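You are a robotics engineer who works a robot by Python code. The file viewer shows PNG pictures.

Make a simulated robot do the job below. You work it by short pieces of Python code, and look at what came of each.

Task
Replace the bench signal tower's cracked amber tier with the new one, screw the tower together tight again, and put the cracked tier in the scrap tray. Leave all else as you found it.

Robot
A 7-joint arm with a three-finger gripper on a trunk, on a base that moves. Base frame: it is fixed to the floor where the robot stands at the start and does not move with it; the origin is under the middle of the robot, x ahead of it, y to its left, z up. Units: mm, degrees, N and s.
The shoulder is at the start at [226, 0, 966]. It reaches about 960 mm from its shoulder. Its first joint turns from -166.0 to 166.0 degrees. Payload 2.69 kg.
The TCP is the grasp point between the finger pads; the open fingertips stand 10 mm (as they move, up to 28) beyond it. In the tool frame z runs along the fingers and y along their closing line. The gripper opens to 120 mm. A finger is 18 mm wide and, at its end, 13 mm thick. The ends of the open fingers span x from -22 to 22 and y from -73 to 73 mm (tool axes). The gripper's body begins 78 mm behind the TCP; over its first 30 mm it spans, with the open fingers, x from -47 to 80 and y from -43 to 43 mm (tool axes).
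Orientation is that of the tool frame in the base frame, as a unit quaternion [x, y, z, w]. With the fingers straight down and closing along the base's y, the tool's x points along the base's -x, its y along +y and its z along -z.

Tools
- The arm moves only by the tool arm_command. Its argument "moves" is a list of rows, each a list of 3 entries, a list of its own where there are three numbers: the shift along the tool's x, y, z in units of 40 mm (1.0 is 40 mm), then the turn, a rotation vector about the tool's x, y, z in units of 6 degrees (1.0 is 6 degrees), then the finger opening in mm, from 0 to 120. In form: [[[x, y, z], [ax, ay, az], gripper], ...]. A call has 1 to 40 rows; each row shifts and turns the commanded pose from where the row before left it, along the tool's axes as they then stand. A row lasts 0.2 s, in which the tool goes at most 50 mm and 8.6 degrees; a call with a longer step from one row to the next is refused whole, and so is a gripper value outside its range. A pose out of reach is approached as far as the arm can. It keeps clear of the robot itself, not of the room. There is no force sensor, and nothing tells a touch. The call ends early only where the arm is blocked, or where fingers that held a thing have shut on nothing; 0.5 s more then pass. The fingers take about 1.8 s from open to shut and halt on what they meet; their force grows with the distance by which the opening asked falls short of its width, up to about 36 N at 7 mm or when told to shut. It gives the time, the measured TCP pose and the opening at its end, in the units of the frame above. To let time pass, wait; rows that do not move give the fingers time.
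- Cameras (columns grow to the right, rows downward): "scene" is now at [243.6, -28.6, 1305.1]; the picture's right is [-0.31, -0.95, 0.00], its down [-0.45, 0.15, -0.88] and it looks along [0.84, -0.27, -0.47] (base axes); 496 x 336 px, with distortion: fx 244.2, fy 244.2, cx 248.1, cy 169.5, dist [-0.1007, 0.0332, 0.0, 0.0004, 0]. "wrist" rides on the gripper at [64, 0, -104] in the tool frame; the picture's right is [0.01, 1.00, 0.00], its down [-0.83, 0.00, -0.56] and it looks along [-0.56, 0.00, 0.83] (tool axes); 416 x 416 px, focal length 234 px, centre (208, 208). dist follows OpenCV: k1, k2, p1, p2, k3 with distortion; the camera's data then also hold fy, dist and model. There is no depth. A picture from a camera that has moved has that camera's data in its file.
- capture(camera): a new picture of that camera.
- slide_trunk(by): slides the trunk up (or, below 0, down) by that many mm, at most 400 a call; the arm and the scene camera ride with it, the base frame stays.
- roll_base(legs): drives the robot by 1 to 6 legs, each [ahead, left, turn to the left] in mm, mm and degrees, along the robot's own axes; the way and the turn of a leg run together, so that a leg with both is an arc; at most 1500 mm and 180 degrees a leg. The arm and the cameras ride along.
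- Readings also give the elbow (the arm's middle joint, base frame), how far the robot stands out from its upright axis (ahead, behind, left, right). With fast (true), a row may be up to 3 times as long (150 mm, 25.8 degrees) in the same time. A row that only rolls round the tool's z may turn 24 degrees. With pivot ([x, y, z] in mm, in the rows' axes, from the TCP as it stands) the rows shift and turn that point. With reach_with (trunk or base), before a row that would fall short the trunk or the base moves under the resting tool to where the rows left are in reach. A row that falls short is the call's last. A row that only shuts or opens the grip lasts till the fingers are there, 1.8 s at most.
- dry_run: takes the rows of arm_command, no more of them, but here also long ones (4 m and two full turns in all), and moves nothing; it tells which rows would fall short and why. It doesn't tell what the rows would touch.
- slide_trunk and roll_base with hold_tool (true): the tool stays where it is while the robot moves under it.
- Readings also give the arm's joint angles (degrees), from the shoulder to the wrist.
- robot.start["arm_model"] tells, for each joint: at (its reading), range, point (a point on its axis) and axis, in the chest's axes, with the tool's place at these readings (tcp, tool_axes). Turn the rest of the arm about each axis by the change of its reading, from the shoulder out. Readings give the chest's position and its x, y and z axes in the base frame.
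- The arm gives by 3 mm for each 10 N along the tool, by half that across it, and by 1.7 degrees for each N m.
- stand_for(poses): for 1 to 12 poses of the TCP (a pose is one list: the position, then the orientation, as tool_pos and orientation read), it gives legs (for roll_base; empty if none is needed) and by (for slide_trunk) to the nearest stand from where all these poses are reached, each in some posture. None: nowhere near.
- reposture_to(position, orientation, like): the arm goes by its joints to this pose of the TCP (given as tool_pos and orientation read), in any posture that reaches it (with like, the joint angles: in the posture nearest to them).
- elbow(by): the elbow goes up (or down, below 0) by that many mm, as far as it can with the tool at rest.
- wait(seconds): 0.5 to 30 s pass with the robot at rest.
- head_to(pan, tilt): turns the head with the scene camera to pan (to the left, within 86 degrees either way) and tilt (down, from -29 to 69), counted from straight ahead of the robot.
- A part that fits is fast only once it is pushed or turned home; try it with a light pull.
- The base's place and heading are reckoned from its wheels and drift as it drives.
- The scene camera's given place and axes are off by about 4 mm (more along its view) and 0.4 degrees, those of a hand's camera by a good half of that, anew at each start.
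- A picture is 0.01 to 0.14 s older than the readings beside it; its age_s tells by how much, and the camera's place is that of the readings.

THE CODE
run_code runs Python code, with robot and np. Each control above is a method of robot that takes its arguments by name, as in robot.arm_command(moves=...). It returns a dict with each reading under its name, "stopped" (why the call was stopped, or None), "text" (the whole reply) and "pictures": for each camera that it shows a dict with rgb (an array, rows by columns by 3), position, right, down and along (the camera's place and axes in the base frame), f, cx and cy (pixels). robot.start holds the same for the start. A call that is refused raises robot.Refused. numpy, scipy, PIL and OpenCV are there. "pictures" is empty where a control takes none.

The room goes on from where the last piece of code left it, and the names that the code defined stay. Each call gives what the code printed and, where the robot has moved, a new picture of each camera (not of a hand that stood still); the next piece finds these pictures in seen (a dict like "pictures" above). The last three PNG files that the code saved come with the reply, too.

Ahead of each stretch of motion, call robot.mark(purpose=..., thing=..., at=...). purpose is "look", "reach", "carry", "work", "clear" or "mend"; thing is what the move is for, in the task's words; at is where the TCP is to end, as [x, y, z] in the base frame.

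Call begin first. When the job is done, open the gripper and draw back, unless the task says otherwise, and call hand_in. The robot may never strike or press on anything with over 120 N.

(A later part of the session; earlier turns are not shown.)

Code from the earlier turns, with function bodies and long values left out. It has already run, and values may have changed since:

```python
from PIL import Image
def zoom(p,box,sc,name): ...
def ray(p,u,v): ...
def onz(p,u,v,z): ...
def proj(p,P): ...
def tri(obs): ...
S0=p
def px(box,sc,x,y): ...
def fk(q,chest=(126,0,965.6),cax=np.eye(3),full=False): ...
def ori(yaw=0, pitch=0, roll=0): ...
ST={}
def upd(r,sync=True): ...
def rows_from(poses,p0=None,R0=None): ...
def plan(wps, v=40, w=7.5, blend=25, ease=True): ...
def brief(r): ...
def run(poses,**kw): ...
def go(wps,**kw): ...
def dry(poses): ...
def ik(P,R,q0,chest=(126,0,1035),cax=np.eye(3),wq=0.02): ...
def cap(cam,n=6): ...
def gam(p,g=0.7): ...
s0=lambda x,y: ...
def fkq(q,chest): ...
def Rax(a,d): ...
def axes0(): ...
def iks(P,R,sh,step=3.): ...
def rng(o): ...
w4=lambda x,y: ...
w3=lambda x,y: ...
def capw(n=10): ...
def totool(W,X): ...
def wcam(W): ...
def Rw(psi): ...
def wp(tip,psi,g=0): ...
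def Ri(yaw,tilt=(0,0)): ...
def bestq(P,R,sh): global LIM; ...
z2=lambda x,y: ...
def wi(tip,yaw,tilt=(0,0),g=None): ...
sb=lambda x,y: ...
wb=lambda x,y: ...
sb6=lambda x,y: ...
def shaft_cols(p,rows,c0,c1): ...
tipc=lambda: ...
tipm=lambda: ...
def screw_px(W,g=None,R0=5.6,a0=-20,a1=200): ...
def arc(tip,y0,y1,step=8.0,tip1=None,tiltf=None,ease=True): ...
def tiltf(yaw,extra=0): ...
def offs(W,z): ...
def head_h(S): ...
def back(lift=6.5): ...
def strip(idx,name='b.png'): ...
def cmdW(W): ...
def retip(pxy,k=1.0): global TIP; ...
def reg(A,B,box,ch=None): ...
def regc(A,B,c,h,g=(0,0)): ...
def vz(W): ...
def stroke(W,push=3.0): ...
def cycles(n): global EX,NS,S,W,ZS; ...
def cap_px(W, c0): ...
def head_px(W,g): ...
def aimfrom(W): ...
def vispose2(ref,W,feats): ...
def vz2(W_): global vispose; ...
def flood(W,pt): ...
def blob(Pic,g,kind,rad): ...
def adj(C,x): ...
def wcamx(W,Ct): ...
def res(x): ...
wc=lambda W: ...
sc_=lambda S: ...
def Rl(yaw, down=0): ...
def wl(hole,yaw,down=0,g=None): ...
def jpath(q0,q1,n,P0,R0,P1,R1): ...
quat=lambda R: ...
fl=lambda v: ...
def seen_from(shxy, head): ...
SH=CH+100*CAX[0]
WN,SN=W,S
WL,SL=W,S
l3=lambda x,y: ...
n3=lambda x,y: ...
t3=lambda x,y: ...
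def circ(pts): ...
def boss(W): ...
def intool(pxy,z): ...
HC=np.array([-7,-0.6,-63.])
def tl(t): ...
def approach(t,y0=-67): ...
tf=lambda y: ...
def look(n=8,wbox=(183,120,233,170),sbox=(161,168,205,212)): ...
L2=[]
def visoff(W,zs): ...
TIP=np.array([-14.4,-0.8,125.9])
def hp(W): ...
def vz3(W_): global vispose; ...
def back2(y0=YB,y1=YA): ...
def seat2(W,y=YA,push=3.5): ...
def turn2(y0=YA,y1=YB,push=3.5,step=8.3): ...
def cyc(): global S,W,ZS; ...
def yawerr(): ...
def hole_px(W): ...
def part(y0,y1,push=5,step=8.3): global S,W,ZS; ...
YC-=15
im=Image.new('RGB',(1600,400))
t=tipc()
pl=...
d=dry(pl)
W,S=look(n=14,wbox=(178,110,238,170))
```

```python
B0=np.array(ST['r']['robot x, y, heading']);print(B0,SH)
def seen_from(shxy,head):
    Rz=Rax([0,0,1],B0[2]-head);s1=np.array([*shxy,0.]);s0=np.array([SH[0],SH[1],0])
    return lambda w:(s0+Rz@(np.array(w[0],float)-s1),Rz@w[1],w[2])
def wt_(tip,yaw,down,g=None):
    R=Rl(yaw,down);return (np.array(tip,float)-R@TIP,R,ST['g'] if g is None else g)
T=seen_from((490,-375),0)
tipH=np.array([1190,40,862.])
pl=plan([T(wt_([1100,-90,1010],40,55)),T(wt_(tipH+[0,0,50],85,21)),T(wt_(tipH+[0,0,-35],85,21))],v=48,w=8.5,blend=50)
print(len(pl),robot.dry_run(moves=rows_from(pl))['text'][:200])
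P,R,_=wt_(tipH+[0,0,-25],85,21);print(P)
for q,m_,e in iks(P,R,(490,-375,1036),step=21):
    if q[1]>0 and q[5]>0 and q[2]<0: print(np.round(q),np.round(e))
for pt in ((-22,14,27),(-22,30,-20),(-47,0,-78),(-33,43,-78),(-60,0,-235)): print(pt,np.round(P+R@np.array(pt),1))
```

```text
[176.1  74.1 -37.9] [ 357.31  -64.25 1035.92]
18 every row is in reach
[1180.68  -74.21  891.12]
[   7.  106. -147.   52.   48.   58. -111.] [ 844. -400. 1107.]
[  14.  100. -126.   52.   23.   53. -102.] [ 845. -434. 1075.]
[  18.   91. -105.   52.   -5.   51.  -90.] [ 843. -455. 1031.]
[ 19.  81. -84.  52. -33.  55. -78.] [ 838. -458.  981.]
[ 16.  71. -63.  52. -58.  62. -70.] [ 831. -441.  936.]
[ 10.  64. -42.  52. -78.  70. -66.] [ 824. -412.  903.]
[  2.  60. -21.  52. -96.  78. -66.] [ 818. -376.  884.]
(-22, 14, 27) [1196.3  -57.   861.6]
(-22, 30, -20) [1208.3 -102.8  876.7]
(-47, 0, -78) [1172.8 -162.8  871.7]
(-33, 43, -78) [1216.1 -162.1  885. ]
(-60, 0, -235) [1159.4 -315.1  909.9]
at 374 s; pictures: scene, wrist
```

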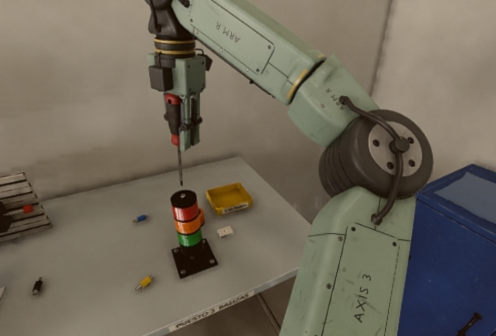

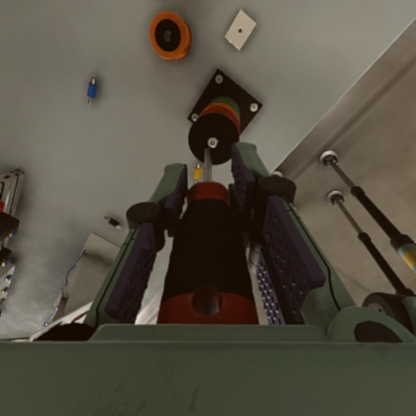

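```python
robot.mark(purpose="carry",thing="screwdriver back to its place",at=[1181,-74,893])
r=upd(robot.roll_base(legs=[[234,-403,37.9]]));print(r['text'])
CH=np.array(r['chest position']);CAX=np.array(r['chest axes']);SH=CH+100*CAX[0]
WX=capw();SX=cap('scene',8)
pl=plan([wt_([1090,-100,1040],40,58),wt_(tipH+[-12,-15,105],85,21)],v=36,w=8,blend=50)
d=dry(pl)
q=r['joint angles']
for P,Q,g in pl[1::2]:
    q,e=ik(P,Q,q,chest=CH,cax=CAX);pts=fk(q,CH,CAX,full=True)[2];print(np.round(P),np.round(P+Q@TIP),np.round(q),np.round(pts[3]),np.round(pts[5]))
```

```text
clock: 377.8
tool_pos: [932.9, -248.8, 1213.4]
orientation: [0.968, -0.242, 0.035, -0.051]
grip_width: 28.7
joint angles: [30.7, 124.0, -62.5, 76.7, -60.9, 113.3, 88.3]
elbow: [742.3, -519.6, 1249.4]
trunk travel left (down, up): [-613.0, 1.0]
robot x, y, heading: [253.0, -385.0, -1.7]
stands out: [747.0, 306.0, 306.0, 306.0]
chest position: [379.7, -386.4, 1035.6]
chest axes: [[0.9996, -0.0298, 0.0001], [0.0298, 0.9996, 0.0001], [-0.0001, -0.0001, 1.0]]
head pan, tilt: [3.0, 30.0]
every row is in reach
[ 951. -231. 1204.] [ 959. -214. 1078.] [ 29. 122. -63.  78. -66. 110.  79.] [ 749. -514. 1243.] [ 911. -254. 1435.]
[ 974. -208. 1191.] [ 994. -189. 1067.] [ 28. 120. -63.  81. -72. 104.  66.] [ 759. -511. 1230.] [ 912. -240. 1416.]
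[ 998. -185. 1178.] [1028. -161. 1057.] [ 26. 117. -63.  83. -77.  98.  53.] [ 770. -509. 1215.] [ 917. -231. 1394.]
[1022. -161. 1165.] [1060. -131. 1048.] [ 25. 114. -64.  84. -82.  92.  39.] [ 781. -507. 1197.] [ 928. -226. 1371.]
[1047. -140. 1148.] [1092. -102. 1036.] [ 24. 110. -64.  84. -86.  85.  25.] [ 793. -507. 1173.] [ 946. -226. 1342.]
[1078. -125. 1117.] [1121.  -61. 1017.] [ 26. 100. -62.  85. -87.  74.  11.] [ 807. -523. 1113.] [ 984. -259. 1286.]
[1111. -112. 1082.] [1147.  -25.  997.] [ 24.  89. -60.  81. -84.  67.  -8.] [ 817. -518. 1047.] [1036. -287. 1220.]
[1144.  -99. 1047.] [1166.    6.  979.] [ 18.  80. -55.  69. -77.  65. -34.] [ 826. -486.  994.] [1097. -306. 1150.]
[1169.  -89. 1021.] [1178.   25.  967.] [ 11.  77. -48.  53. -69.  70. -56.] [ 833. -443.  979.] [1149. -311. 1097.]
at 378 s; pictures: scene, wrist
```

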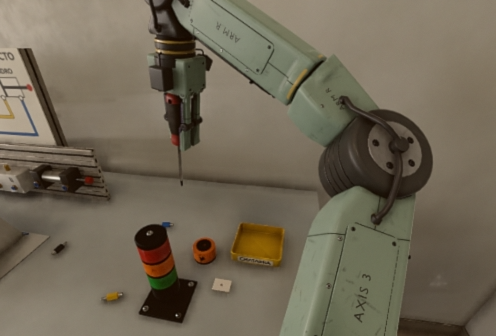

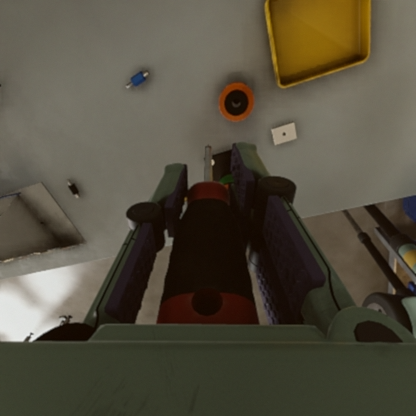

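```python
C=wc(WX)
bl=onz(C,*blob(WX,(138,78),'blu',14),867.5);rs=onz(C,*blob(WX,(284,133),'dark',4),868);ck=onz(C,*blob(WX,(235.5,102),'darkr',14),902)
print(bl,rs,ck)
old=np.array([[1045.2,-125],[845.1,-319.0],[938.4,-263.7]]);new=np.array([bl[:2],rs[:2],ck[:2]])
a=old-old.mean(0);b=new-new.mean(0);th=np.degrees(np.arctan2((a[:,0]*b[:,1]-a[:,1]*b[:,0]).sum(),(a*b).sum()));print(th,new-old)
tipH=np.r_[bl[:2]+Rax([0,0,1],th)[:2,:2]@np.array([1189.2-1043.1,38.7+130.5]),862.];print(tipH)
YH=85+th
pl=plan([wt_([1090,-100,1040],40,58),wt_(tipH+[-8,-15,90],YH,21)],v=36,w=8,blend=50)
r=run(pl[:12]);rest=pl[12:]
```

```text
[1043.84 -120.67  867.5 ] [ 844.56 -315.26  868.  ] [ 935.89 -261.15  902.  ]
0.1464713854870113 [[-1.36  4.33]
 [-0.54  3.74]
 [-2.51  2.55]]
[1189.5   48.9  862. ]
t 380.7 pos [1081.4, -123.1, 1111.8] q [0.837, 0.398, 0.328, -0.184] grip 28.7 J [25.0, 98.7, -62.2, 85.3, -88.3, 74.3, 11.1] elbow [807.4, -520.9, 1106.5] trunk [-613.0, 1.0] stopped None
  err [ 1.9 -0.3 -1.1] [-0.04 -0.2  -0.01]
at 381 s; pictures: scene, wrist
```

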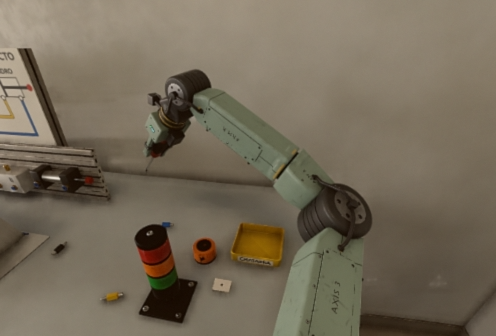

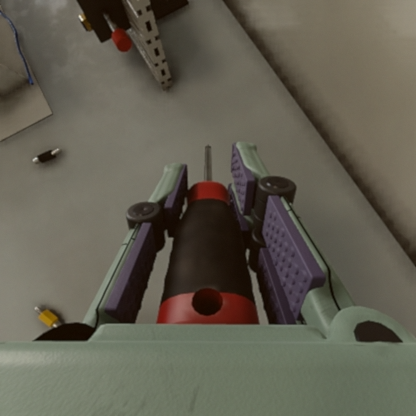

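```python
fin=plan([wt_(tipH+[-6,-12,70],YH,21),wt_(tipH+[0,-6,-25],YH,21)],v=30,w=8,blend=20)
for q0,m_,e0 in iks(ST['p'],ST['R'],SH,step=7):
    if q0[5]>0 and q0[1]>0 and -100<q0[2]<-58:
        q=q0
        for P,Q,g in fin: q,e=ik(P,Q,q,chest=CH,cax=CAX)
        print(np.round(q0),np.round(e0),'->',np.round(q),np.round(fk(q,CH,CAX,full=True)[2][3]))
```

```text
[ 33. 120. -84.  85. -61.  54.   5.] [ 759. -531. 1217.] -> [ 11.  75. -69.  45. -50.  60. -74.] [ 829. -437.  956.]
[ 32. 113. -77.  85. -70.  60.   8.] [ 776. -535. 1183.] -> [ 10.  73. -63.  45. -56.  62. -72.] [ 828. -432.  946.]
[ 30. 106. -70.  85. -79.  67.  10.] [ 793. -532. 1147.] -> [  9.  71. -57.  45. -63.  64. -71.] [ 826. -426.  937.]
[ 27. 100. -63.  85. -87.  74.  11.] [ 808. -522. 1112.] -> [  8.  69. -50.  45. -69.  66. -70.] [ 824. -418.  928.]
at 381 s; pictures: none, as the robot has not moved
```

```python
r=go([wt_(tipH+[-6,-14,100],YH,21)],v=34,w=8)
r=robot.elbow(by=130);upd(r,sync=False);brief(r);print(ST['mp']-ST['p'])
WY=capw();SY=cap('scene',8)
zoom(gam(WY),(0,0,416,416),2,'a.png');zoom(gam(SY),(60,100,380,336),4,'b.png')
```

```text
t 382.6 pos [1175.6, -79.6, 1014.1] q [0.598, 0.55, 0.43, -0.393] grip 28.7 J [9.3, 78.0, -49.1, 49.5, -68.2, 69.2, -58.6] elbow [839.0, -429.8, 985.0] trunk [-613.0, 1.0] stopped None
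  err [ 1.1 -0.3 -2. ] [ 0.02 -0.15  0.  ]
t 384.6 pos [1175.7, -79.7, 1014.4] q [0.599, 0.55, 0.43, -0.393] grip 28.7 J [14.4, 103.1, -107.8, 49.6, 2.0, 55.0, -82.6] elbow [829.8, -454.7, 1106.4] trunk [-613.0, 1.0] stopped None
[ 1.23 -0.37 -1.72]
at 385 s; pictures: scene, wrist, a.png, b.png
```

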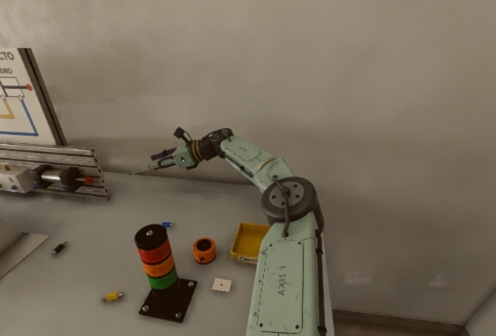

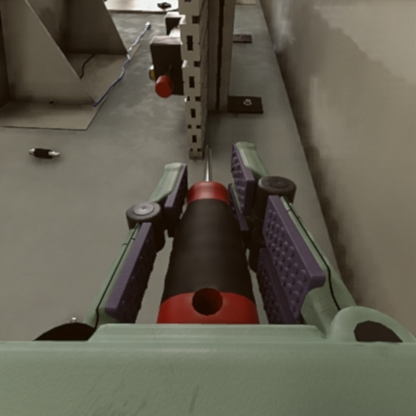

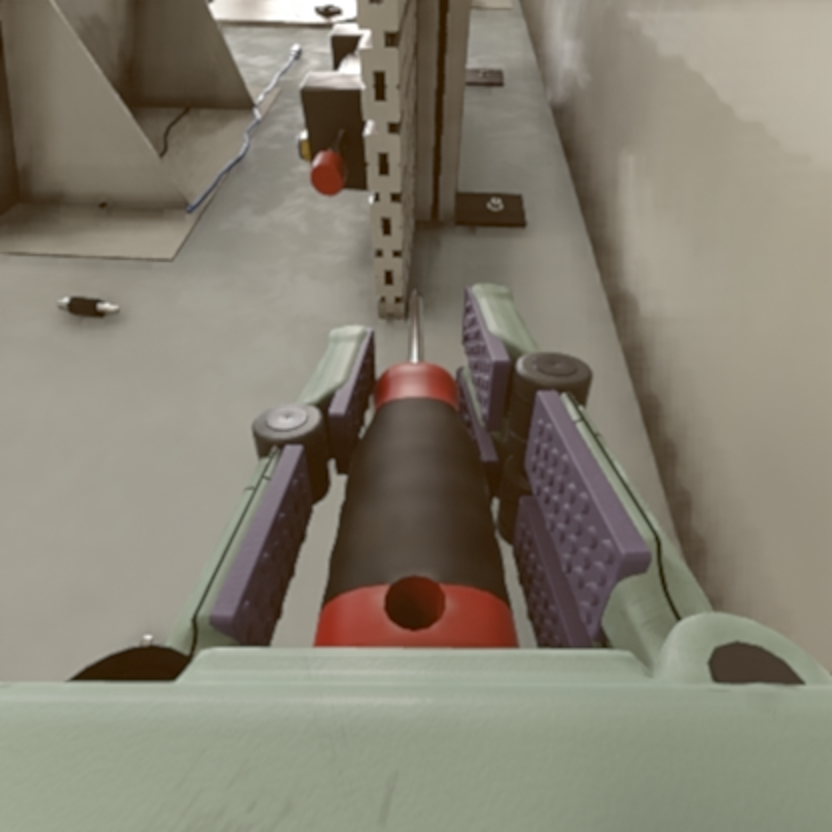

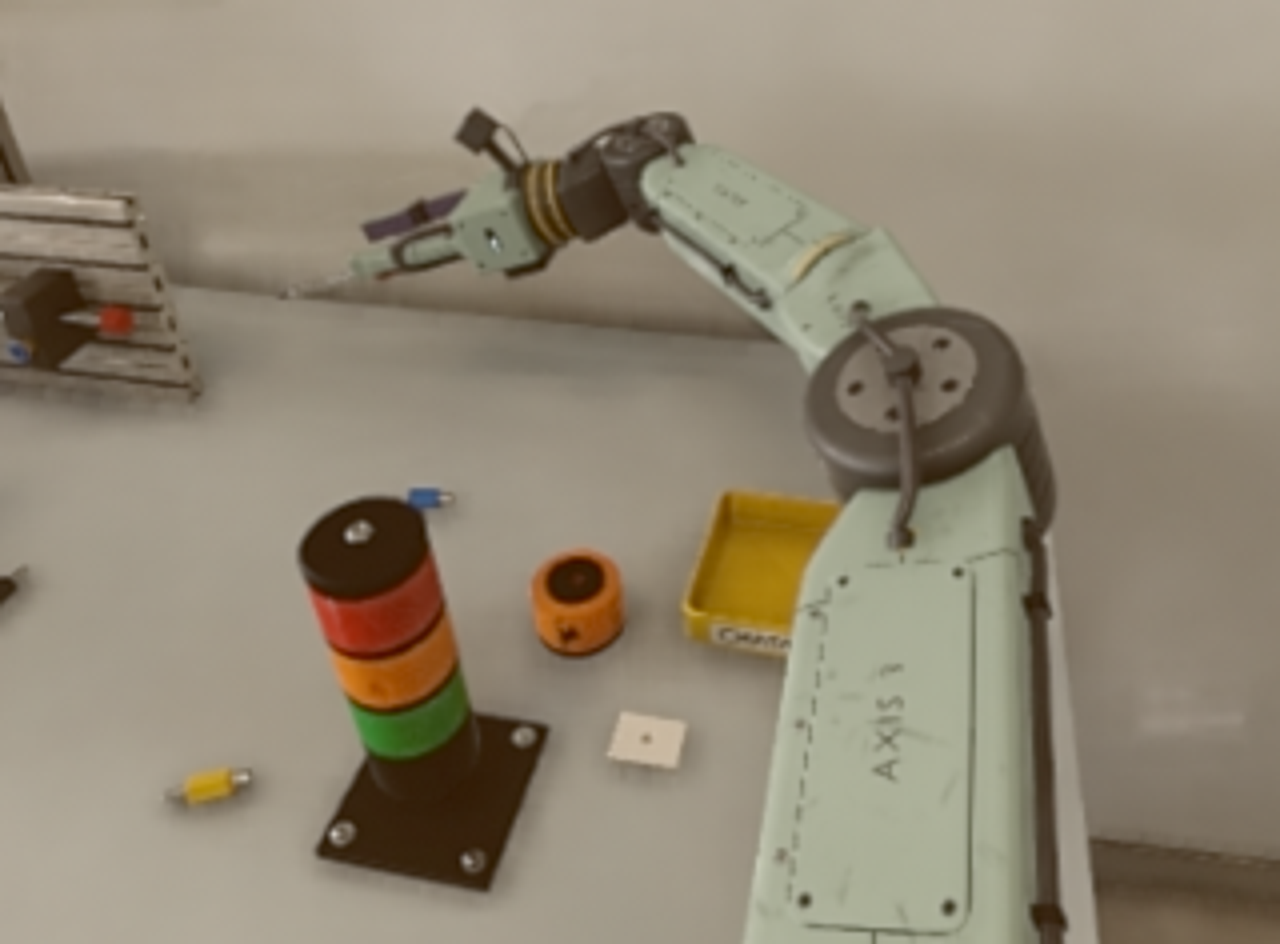

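```python
print(ST['p'], ST['mp'], ST['g'], tipm(), tipH, YH)
W=capw()
S=cap('scene',1)
```

```text
[1174.47  -79.33 1016.12] [1175.7  -79.7 1014.4] 0.0 [1184.95   34.5   960.26] [1189.5   48.9  862. ] 85.14647138548702
at 385 s; pictures: none, as the robot has not moved
```

```python
from PIL import Image
Image.fromarray(W['rgb']).resize((832,832),Image.LANCZOS).save('w.png')
Image.fromarray(S['rgb']).resize((992,672),Image.LANCZOS).save('s.png')
for dz in (0,-23):
    P,R,g=wt_(tipH+[0,-6,dz],YH,21);print(P, P+R@HC)
```

```text
[1180.47  -71.33  916.12] [1174.57 -132.96  929.75]
[1180.47  -71.33  893.12] [1174.57 -132.96  906.75]
at 385 s; pictures: w.png, s.png
```

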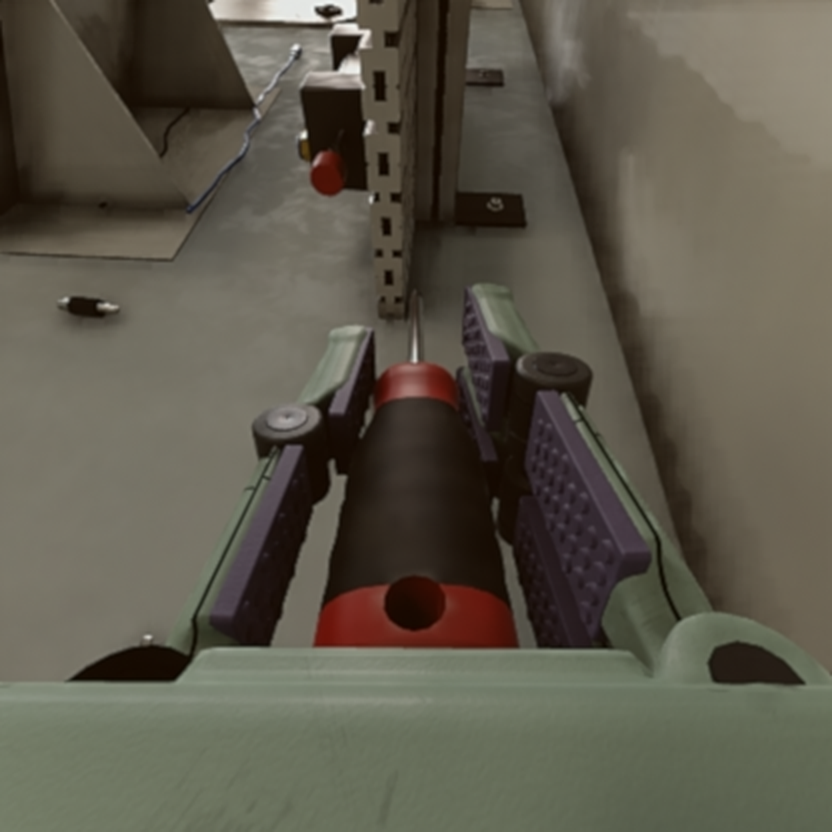

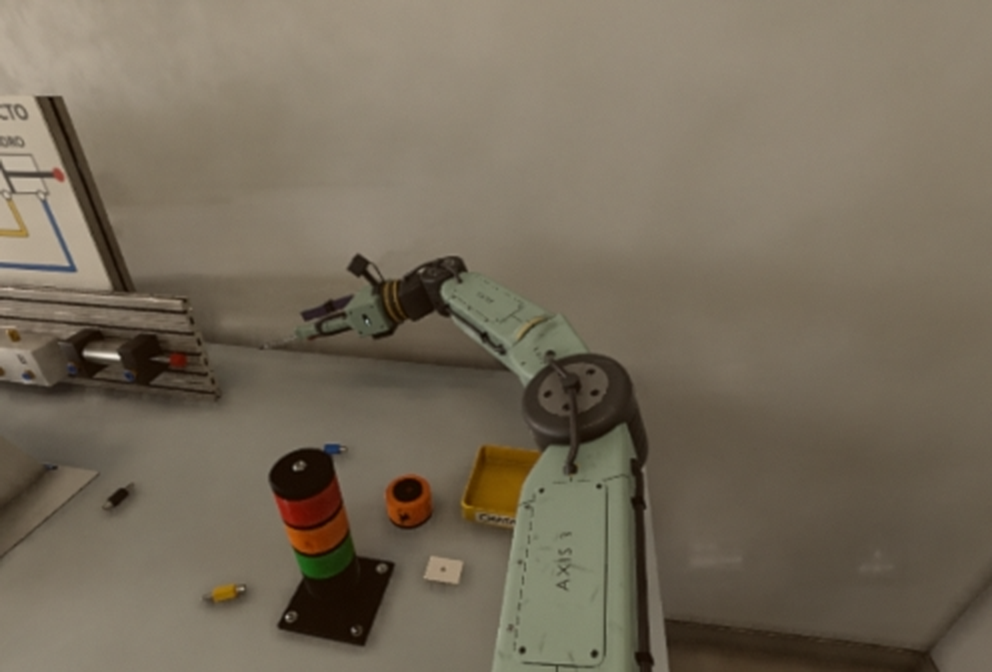

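```python
P,R,g=wt_(tipH+[0,-6,-23],YH,21)
robot.mark(purpose="carry",thing="screwdriver back to its place",at=[float(x) for x in P])
r=go([wt_(tipH+[0,-6,0],YH,21)],v=25)
print(tipm(), r.get('elbow'))
W=capw();S=cap('scene',6)
Image.fromarray(gam(W)).resize((832,832),Image.LANCZOS).save('w.png')
zoom(gam(S),(100,120,300,280),5,'s.png')
```

```text
t 386.2 pos [1182.1, -69.8, 915.1] q [0.598, 0.549, 0.431, -0.394] grip 28.7 J [11.6, 93.9, -109.0, 45.7, 1.1, 53.5, -89.9] elbow [836.2, -438.3, 1048.6] trunk [-613.0, 1.0] stopped None
  err [ 1.6  1.5 -1. ] [ 0.21 -0.11 -0.06]
[1191.37   44.61  861.41] [836.2, -438.3, 1048.6]
at 386 s; pictures: scene, wrist, w.png, s.png
```

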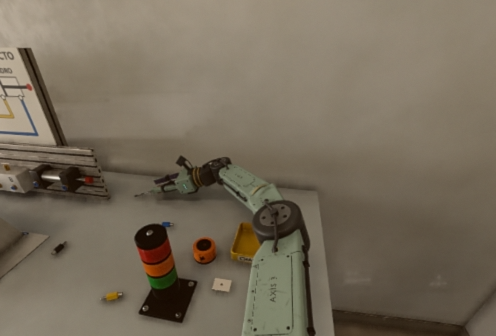

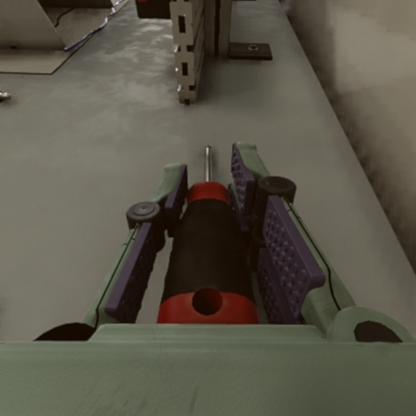

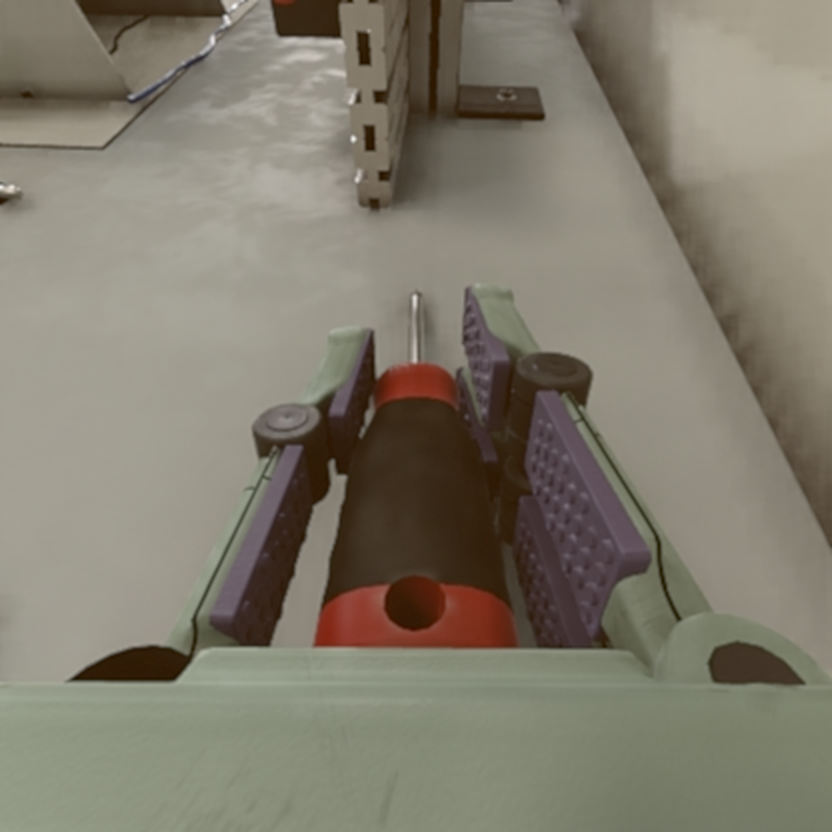

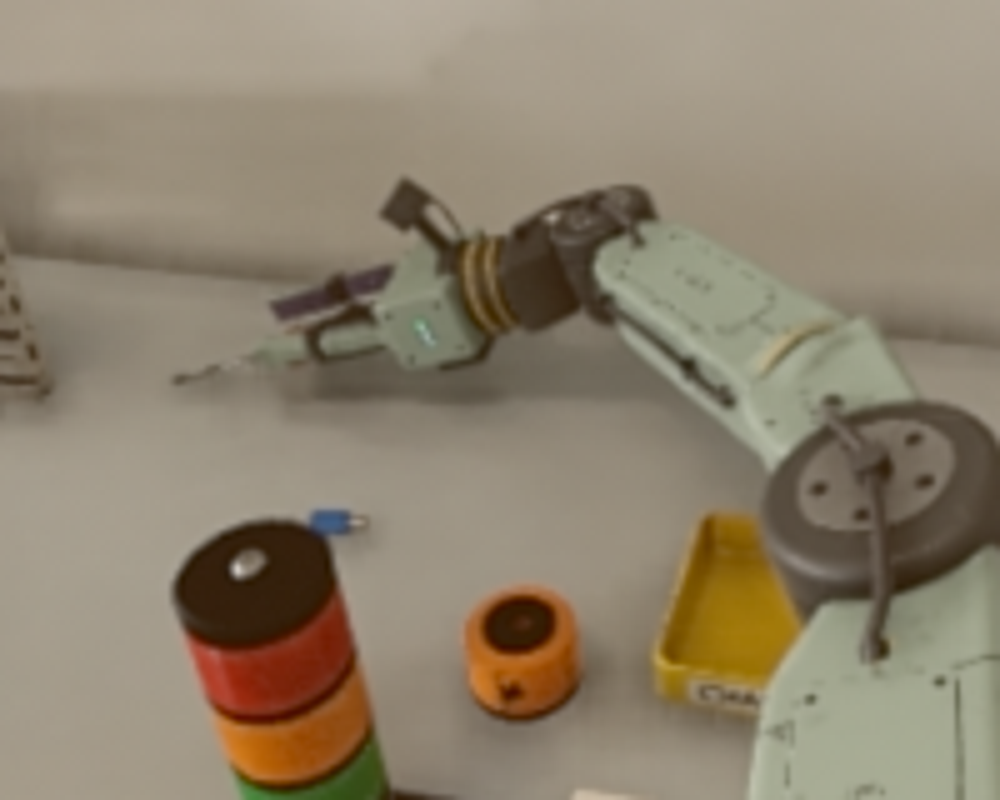

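```python
P0=ST['p'].copy();R0=ST['R'].copy()
poses=[(P0,R0,27.0),(P0+[0,0,-1],R0,27.0)]+[(P0+[0,0,-d],R0,27.0) for d in (4,8,12,16,19,21)]
r=run(poses)
W=capw();S=cap('scene',6)
Image.fromarray(gam(W)).resize((832,832),Image.LANCZOS).save('w.png')
zoom(gam(S),(100,120,300,280),5,'s.png')
```

```text
t 388.2 pos [1182.0, -69.2, 895.1] q [0.598, 0.549, 0.431, -0.393] grip 28.6 J [11.6, 91.8, -108.8, 45.1, 0.4, 53.4, -91.4] elbow [839.0, -441.7, 1037.1] trunk [-613.0, 1.0] stopped None
  err [ 1.5  2.1 -0. ] [ 0.14 -0.18 -0.11]
at 388 s; pictures: scene, wrist, w.png, s.png
```

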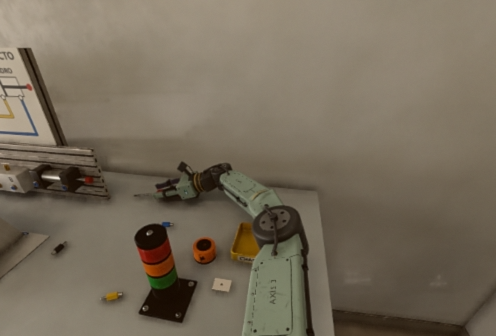

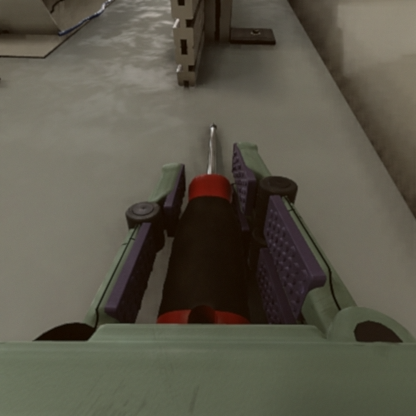

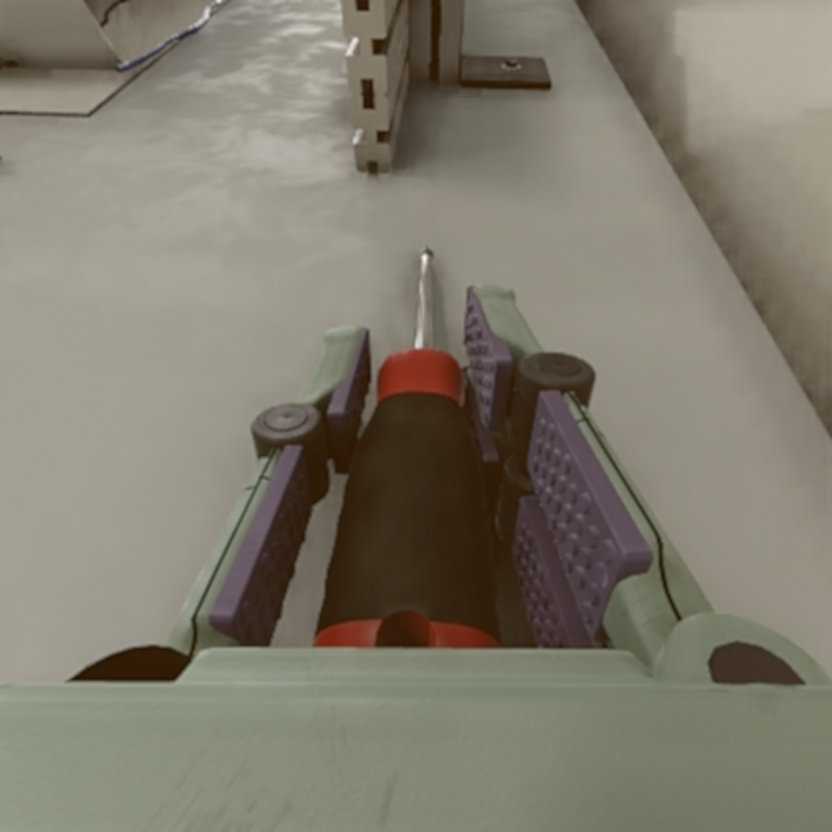

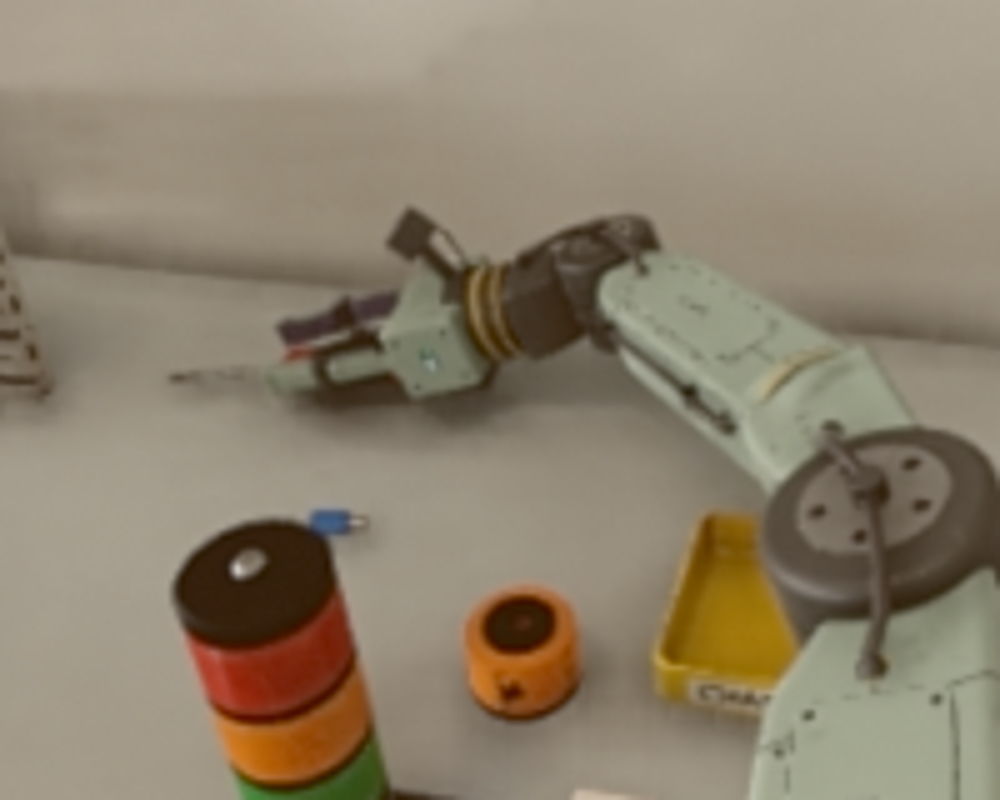

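```python
P0=ST['p'].copy()
poses=[(P0+[0,0,-1.5],Rl(YH,19.7),27.0),(P0+[0,0,-3],Rl(YH,18.4),27.0),(P0+[0,0,-4],Rl(YH,17.5),27.0)]
P1,R1,_=poses[-1]
for pt in [(-22,0,28),(-47,0,-78),(-47,0,-108)]: print((P1+R1@np.array(pt))[2])
poses+=[(P1,R1,30.0),(P1,R1,30.0),(P1,R1,33.0),(P1,R1,33.0),(P1,R1,37.0),(P1,R1,37.0),(P1,R1,46.0)]
r=run(poses)
W=capw();S=cap('scene',6)
Image.fromarray(gam(W)).resize((832,832),Image.LANCZOS).save('w.png')
zoom(gam(S),(100,120,300,280),5,'s.png')
```

```text
862.5258909638932
866.3001033044823
874.1943864840141
t 390.9 pos [1181.9, -69.2, 891.2] q [0.585, 0.539, 0.448, -0.408] grip 46.5 J [11.6, 90.1, -108.3, 44.4, 3.5, 53.7, -94.9] elbow [838.7, -440.5, 1026.4] trunk [-613.0, 1.0] stopped None
  err [1.4 2.1 0.1] [-0.17 -0.29 -0.02]
at 391 s; pictures: scene, wrist, w.png, s.png
```

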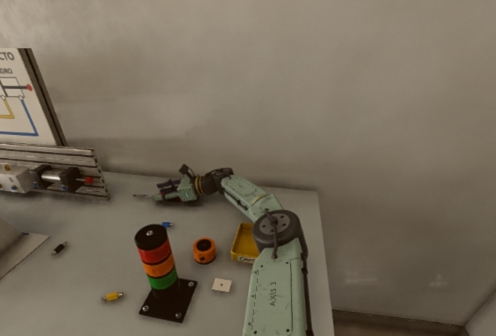

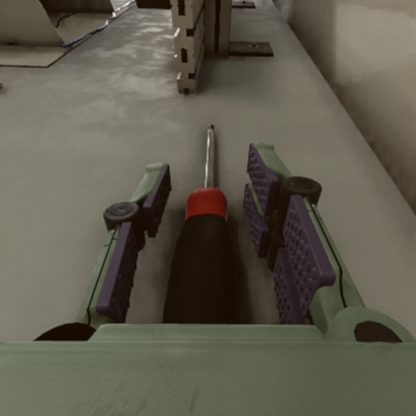

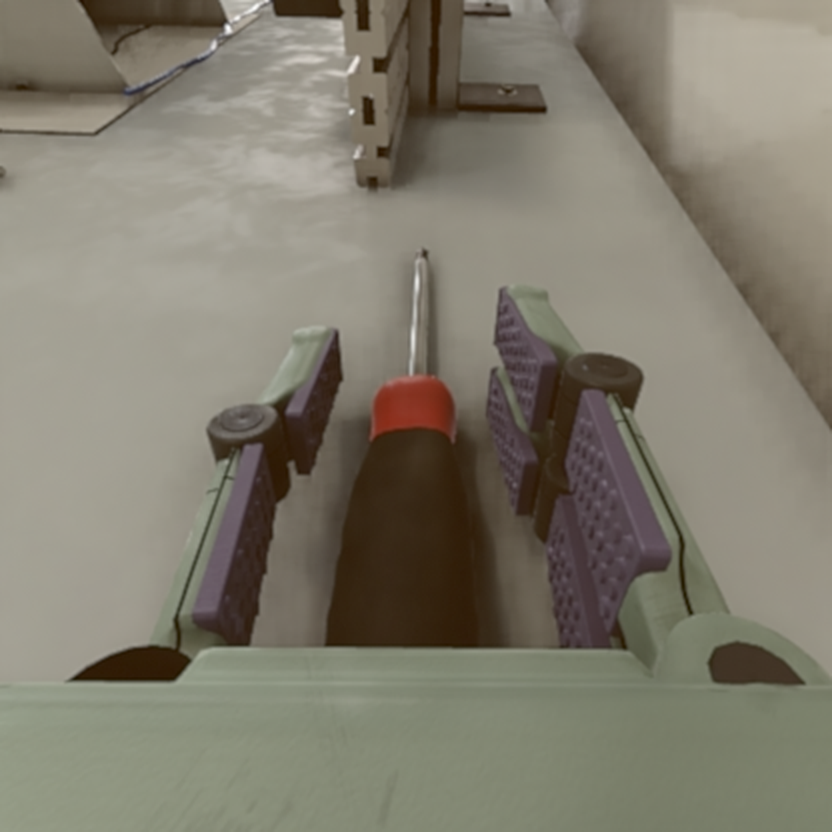

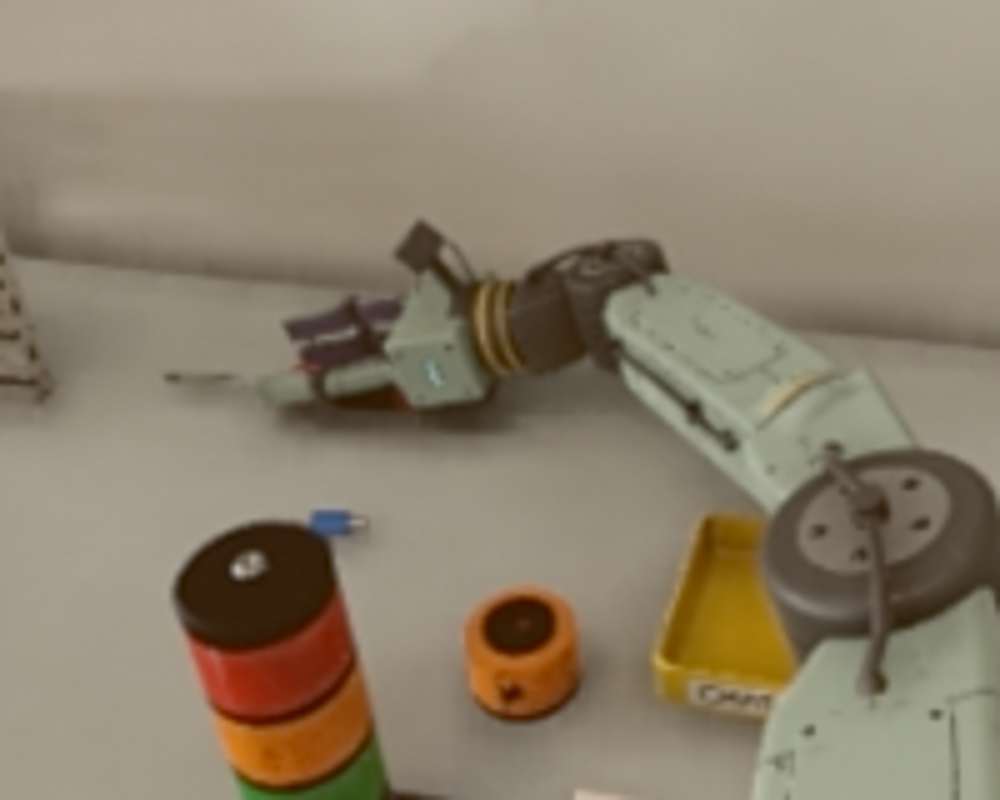

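```python
W2=capw(); print('moved?',np.abs(W2['avg']-W['avg'])[120:320,160:250].mean())
c=sc_(S)
print('tier top',onz(c,100+520/5-0.5,120+625/5-0.5,902))
for uv in [(712,517),(655,655)]: print('tray',onz(c,100+uv[0]/5-.5,120+uv[1]/5-.5,890))
print(ST['r'].keys())
```

```text
moved? 0.7216425925925926
tier top [ 938.78 -261.7   902.  ]
tray [1036.46 -355.85  890.  ]
tray [ 932.06 -331.29  890.  ]
dict_keys(['stopped', 'text', 'clock', 'tool_pos', 'orientation', 'grip_width', 'joint angles', 'elbow', "joints allow a turn about the tool's z of", 'trunk travel left (down, up)', 'robot x, y, heading', 'stands out', 'chest position', 'chest axes', 'head pan, tilt', 'pictures'])
at 391 s; pictures: none, as the robot has not moved
```

```python
Image.fromarray(gam(SX)).resize((992,672),Image.LANCZOS).save('s.png')
Image.fromarray(gam(WX)).resize((832,832),Image.LANCZOS).save('w.png')
CH=np.array(ST['r']['chest position'],float);CAX=np.array(ST['r']['chest axes'],float)
TT=np.array([937,-261.5,0])
P0=ST['p'].copy()
wps=[(P0+[-1,-10,65],Rl(YH,23),52),(TT+[25,10,1000],ori(-110,0),78),(TT+[0,0,960],ori(-112),80)]
pl=plan(wps,blend=35)
q=np.array(ST['r']['joint angles'],float)
for P,R,g in pl:
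    q,e=ik(P,R,q,chest=CH,cax=CAX);_,_,pts=fk(q,CH,CAX,full=True)
    print(np.round(P),np.round(q),round(e,1),np.round(pts[3]),np.round(pts[5]),round(g))
_=dry(pl)
```

```text
[1180.  -74.  910.] [  13.   93. -109.   47.    3.   53.  -92.] 0.0 [ 838. -448. 1042.] [1161. -299.  978.] 48
[1177.  -81.  943.] [  14.   98. -111.   50.    2.   53.  -88.] 0.0 [ 834. -456. 1074.] [1158. -302. 1023.] 51
[1163.  -94.  959.] [  17.  105. -114.   57.    1.   51.  -82.] 0.0 [ 824. -471. 1114.] [1142. -305. 1062.] 54
[1141. -111.  964.] [  19.  112. -117.   65.   -0.   49.  -76.] 0.0 [ 809. -484. 1155.] [1119. -308. 1092.] 57
[1119. -128.  968.] [  21.  119. -120.   71.   -2.   48.  -71.] 0.0 [ 791. -488. 1193.] [1096. -308. 1119.] 59
[1098. -145.  973.] [  23.  124. -121.   76.   -7.   49.  -64.] 0.0 [ 774. -491. 1221.] [1075. -305. 1144.] 62
[1076. -162.  977.] [  27.  124. -113.   80.  -22.   52.  -50.] 0.0 [ 765. -509. 1225.] [1054. -300. 1167.] 64
[1054. -180.  981.] [  30.  124. -106.   84.  -34.   57.  -39.] 0.0 [ 757. -521. 1228.] [1035. -293. 1187.] 67
[1032. -197.  986.] [  32.  124. -101.   87.  -42.   64.  -31.] 0.0 [ 751. -530. 1231.] [1016. -285. 1203.] 70
[1010. -214.  990.] [ 33. 124. -97.  90. -48.  71. -24.] 0.0 [ 747. -535. 1233.] [ 998. -275. 1217.] 72
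[ 989. -231.  995.] [ 34. 124. -94.  92. -52.  78. -19.] 0.0 [ 744. -538. 1234.] [ 982. -265. 1227.] 75
[ 967. -246.  994.] [ 34. 124. -92.  95. -56.  84. -14.] 0.0 [ 743. -538. 1235.] [ 966. -253. 1229.] 77
[ 947. -258.  976.] [ 37. 124. -92. 100. -57.  83. -10.] 0.0 [ 736. -550. 1236.] [ 947. -258. 1211.] 79
[ 937. -262.  960.] [ 39. 124. -92. 104. -57.  81.  -8.] 0.0 [ 732. -558. 1234.] [ 937. -262. 1195.] 80
every row is in reach
at 391 s; pictures: scene, wrist, s.png, w.png
```

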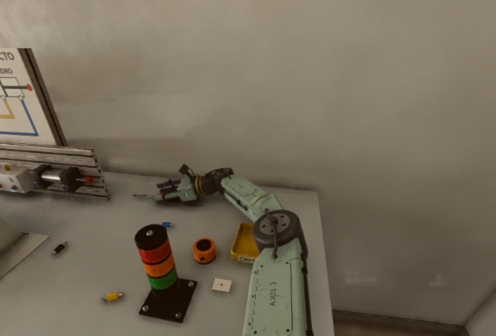

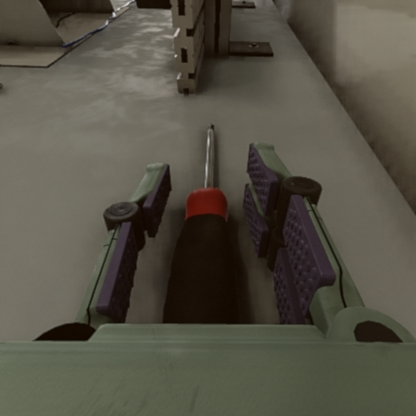

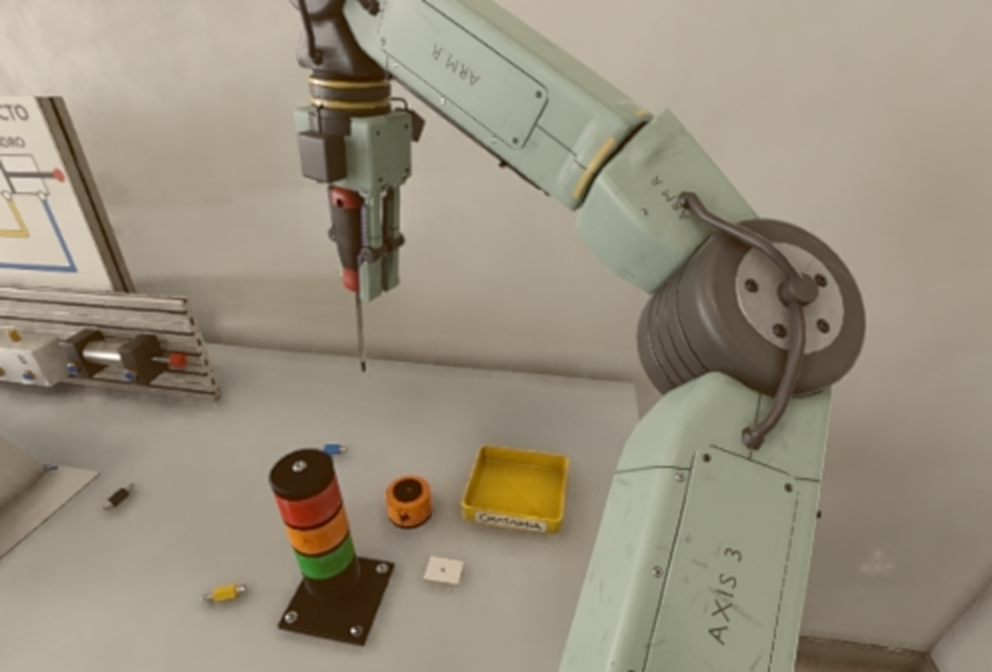

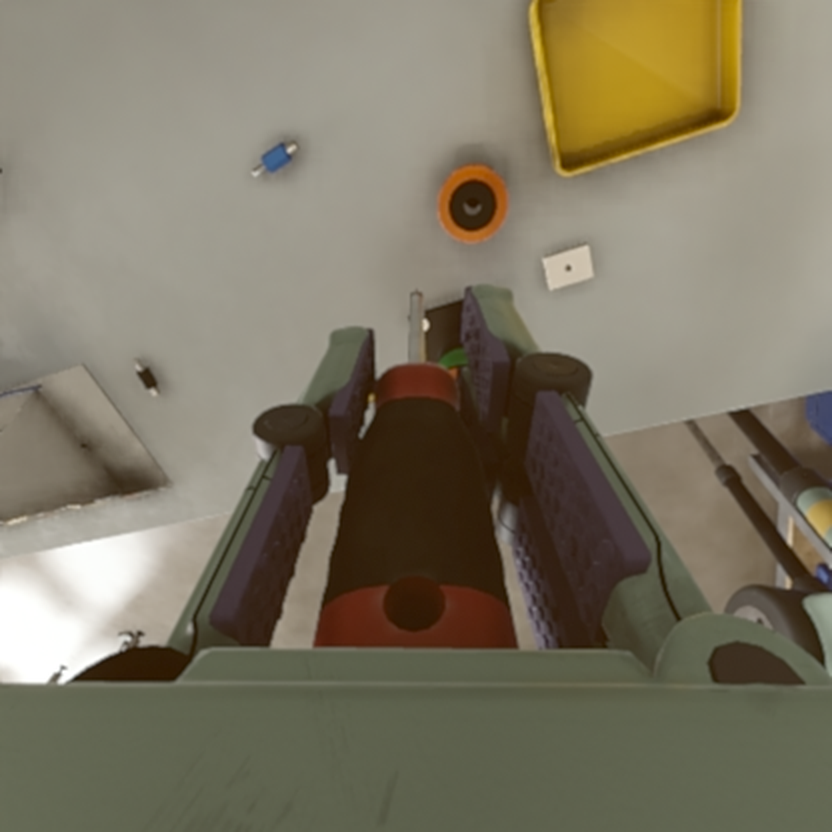

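```python
c=sc_(SX);cw=wc(WX)
cs=[(481,446),(570,456),(562,522),(461,505)]
TC=np.array([onz(c,u/2-.5+.25,v/2-.5+.25,890) for u,v in cs]);print(TC,TC.mean(0))
print([onz(cw,u/2-.25,v/2-.25,890) for u,v in [(560,175),(738,120)]], onz(cw,473/2-.25,204/2-.25,902))
robot.mark(purpose="clear",thing="screwdriver",at=[float(x) for x in pl[1][0]])
r=run(pl[:2])
if not r['stopped']:
    robot.mark(purpose="reach",thing="cracked amber tier",at=[937,-261.5,892])
    r=run(pl[2:])
W=capw();S=cap('scene',6)
Image.fromarray(gam(W)).resize((832,832),Image.LANCZOS).save('w.png')
Image.fromarray(gam(S)).resize((992,672),Image.LANCZOS).save('s.png')
```

```text
[[1037.15 -351.    890.  ]
 [1019.19 -478.66  890.  ]
 [ 902.61 -457.02  890.  ]
 [ 926.44 -331.14  890.  ]] [ 971.35 -404.45  890.  ]
[array([ 923.32, -331.25,  890.  ]), array([ 899.78, -455.87,  890.  ])] [ 936.22 -261.79  902.  ]
t 392.0 pos [1175.3, -80.1, 942.5] q [0.603, 0.553, 0.423, -0.389] grip 51.1 J [14.1, 97.7, -109.7, 49.7, 1.3, 53.1, -87.2] elbow [837.0, -456.7, 1068.9] trunk [-613.0, 1.0] stopped None
  err [-1.4  1.4 -0.1] [0.17 0.08 0.01]
t 394.8 pos [941.2, -261.5, 958.0] q [0.829, 0.559, 0.002, 0.003] grip 79.7 J [37.9, 115.9, -86.6, 103.2, -64.4, 87.2, -4.2] elbow [753.0, -567.8, 1196.9] trunk [-613.0, 1.0] stopped None
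  err [ 4.2  0.  -2. ] [-0.16 -0.38 -0.02]
at 395 s; pictures: scene, wrist, w.png, s.png
```

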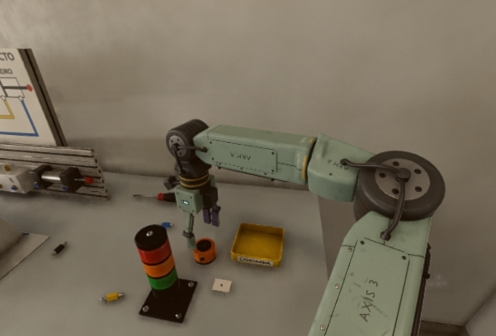

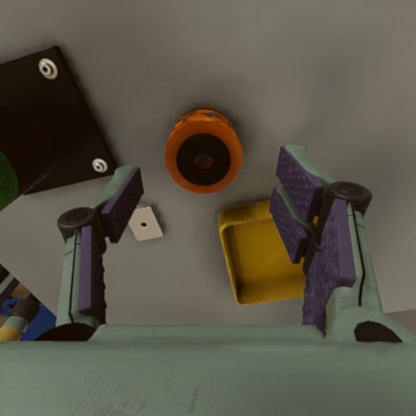

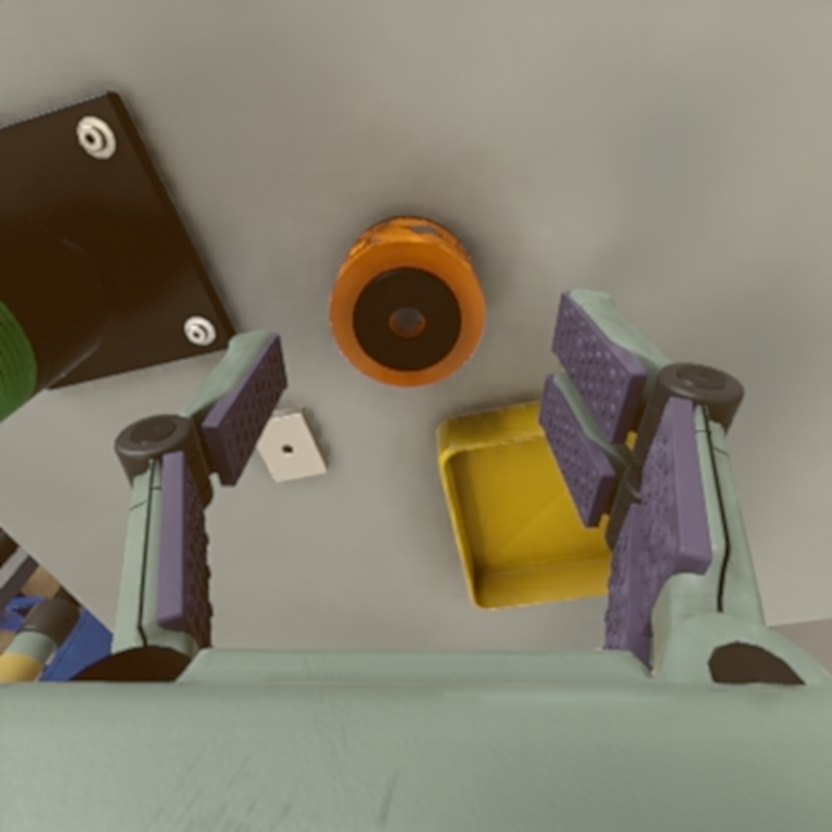

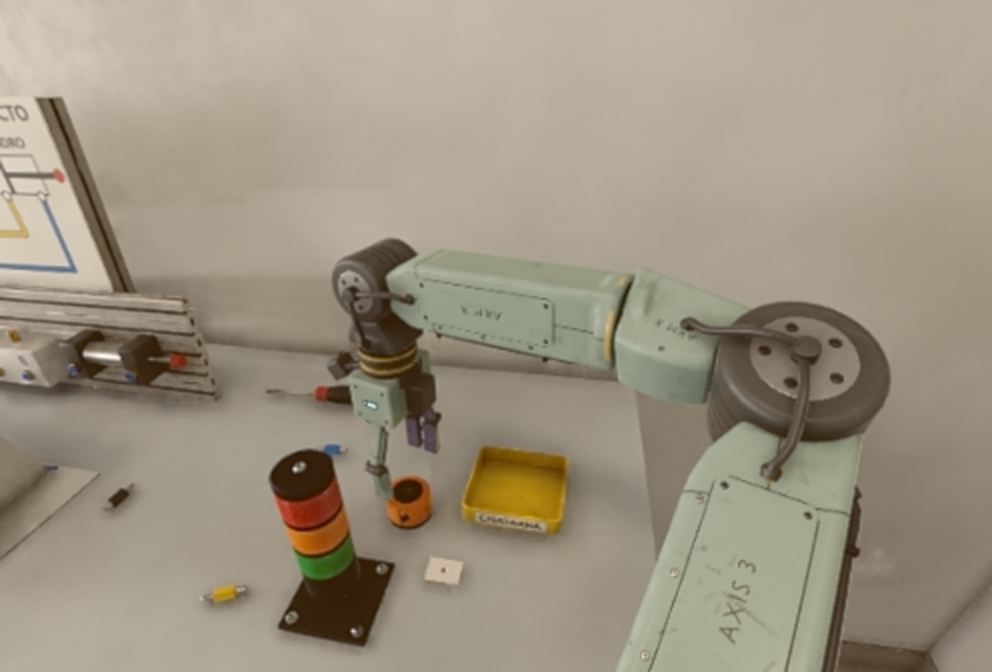

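```python
cw=wc(W)
for z in (902,905):
    pts=np.array([onz(cw,u/2-.25,v/2-.25,z) for u,v in [(353,318),(461,318),(407,267),(407,371)]]);print(z,pts.mean(0),np.linalg.norm(pts[0]-pts[1]),np.linalg.norm(pts[2]-pts[3]))
pts=np.array([onz(cw,u/2-.25,v/2-.25,902) for u,v in [(329,312),(486,312),(407,240),(407,387)]]);print(pts,pts.mean(0))
for z in (880,885,890): print(z,[np.round(onz(cw,u/2-.25,v/2-.25,z)) for u,v in [(440,452),(476,607)]], [np.round(onz(wc(WX),u/2-.25,v/2-.25,z)) for u,v in [(560,175),(738,120)]])
print(onz(cw,437/2,424/2,860))
```

```text
902 [ 937.7  -261.61  902.  ] 38.89879971742417 39.80727275318897
905 [ 938.19 -260.48  905.  ] 38.16899087656235 39.06041938504077
[[ 913.02 -248.38  902.  ]
 [ 965.12 -269.25  902.  ]
 [ 948.26 -235.84  902.  ]
 [ 927.11 -287.4   902.  ]] [ 938.38 -260.22  902.  ]
880 [array([ 923., -340.,  880.]), array([ 901., -467.,  880.])] [array([ 922., -332.,  880.]), array([ 898., -460.,  880.])]
885 [array([ 924., -336.,  885.]), array([ 903., -460.,  885.])] [array([ 923., -332.,  885.]), array([ 899., -458.,  885.])]
890 [array([ 925., -332.,  890.]), array([ 905., -453.,  890.])] [array([ 923., -331.,  890.]), array([ 900., -456.,  890.])]
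[ 923.69 -336.97  860.  ]
at 395 s; pictures: none, as the robot has not moved
```

```python
r=go([([937,-261,893],ori(-112),74)],v=22)
if not r['stopped'] and np.linalg.norm(ST['mp'][:2]-[937.8,-261])<4:
    r=run([(ST['p'],ST['R'],52.0)])
W=capw();S=cap('scene',6)
Image.fromarray(gam(W)).resize((832,832),Image.LANCZOS).save('w.png')
zoom(gam(S),(110,160,310,320),5,'s.png')
```

```text
t 396.4 pos [939.0, -259.1, 893.0] q [0.829, 0.559, 0.0, 0.002] grip 73.4 J [37.2, 106.8, -88.8, 107.0, -73.8, 86.4, -0.2] elbow [769.9, -579.8, 1141.1] trunk [-613.0, 1.0] stopped None
  err [2.  1.9 0. ] [-0.19 -0.13 -0.02]
t 397.6 pos [939.1, -259.2, 893.0] q [0.829, 0.559, 0.0, 0.002] grip 55.8 J [37.2, 106.8, -88.8, 107.0, -73.7, 86.4, -0.3] elbow [769.9, -579.8, 1141.1] trunk [-613.0, 1.0] stopped None
  err [2.1 1.8 0. ] [-0.19 -0.13 -0.02]
at 398 s; pictures: scene, wrist, w.png, s.png
```

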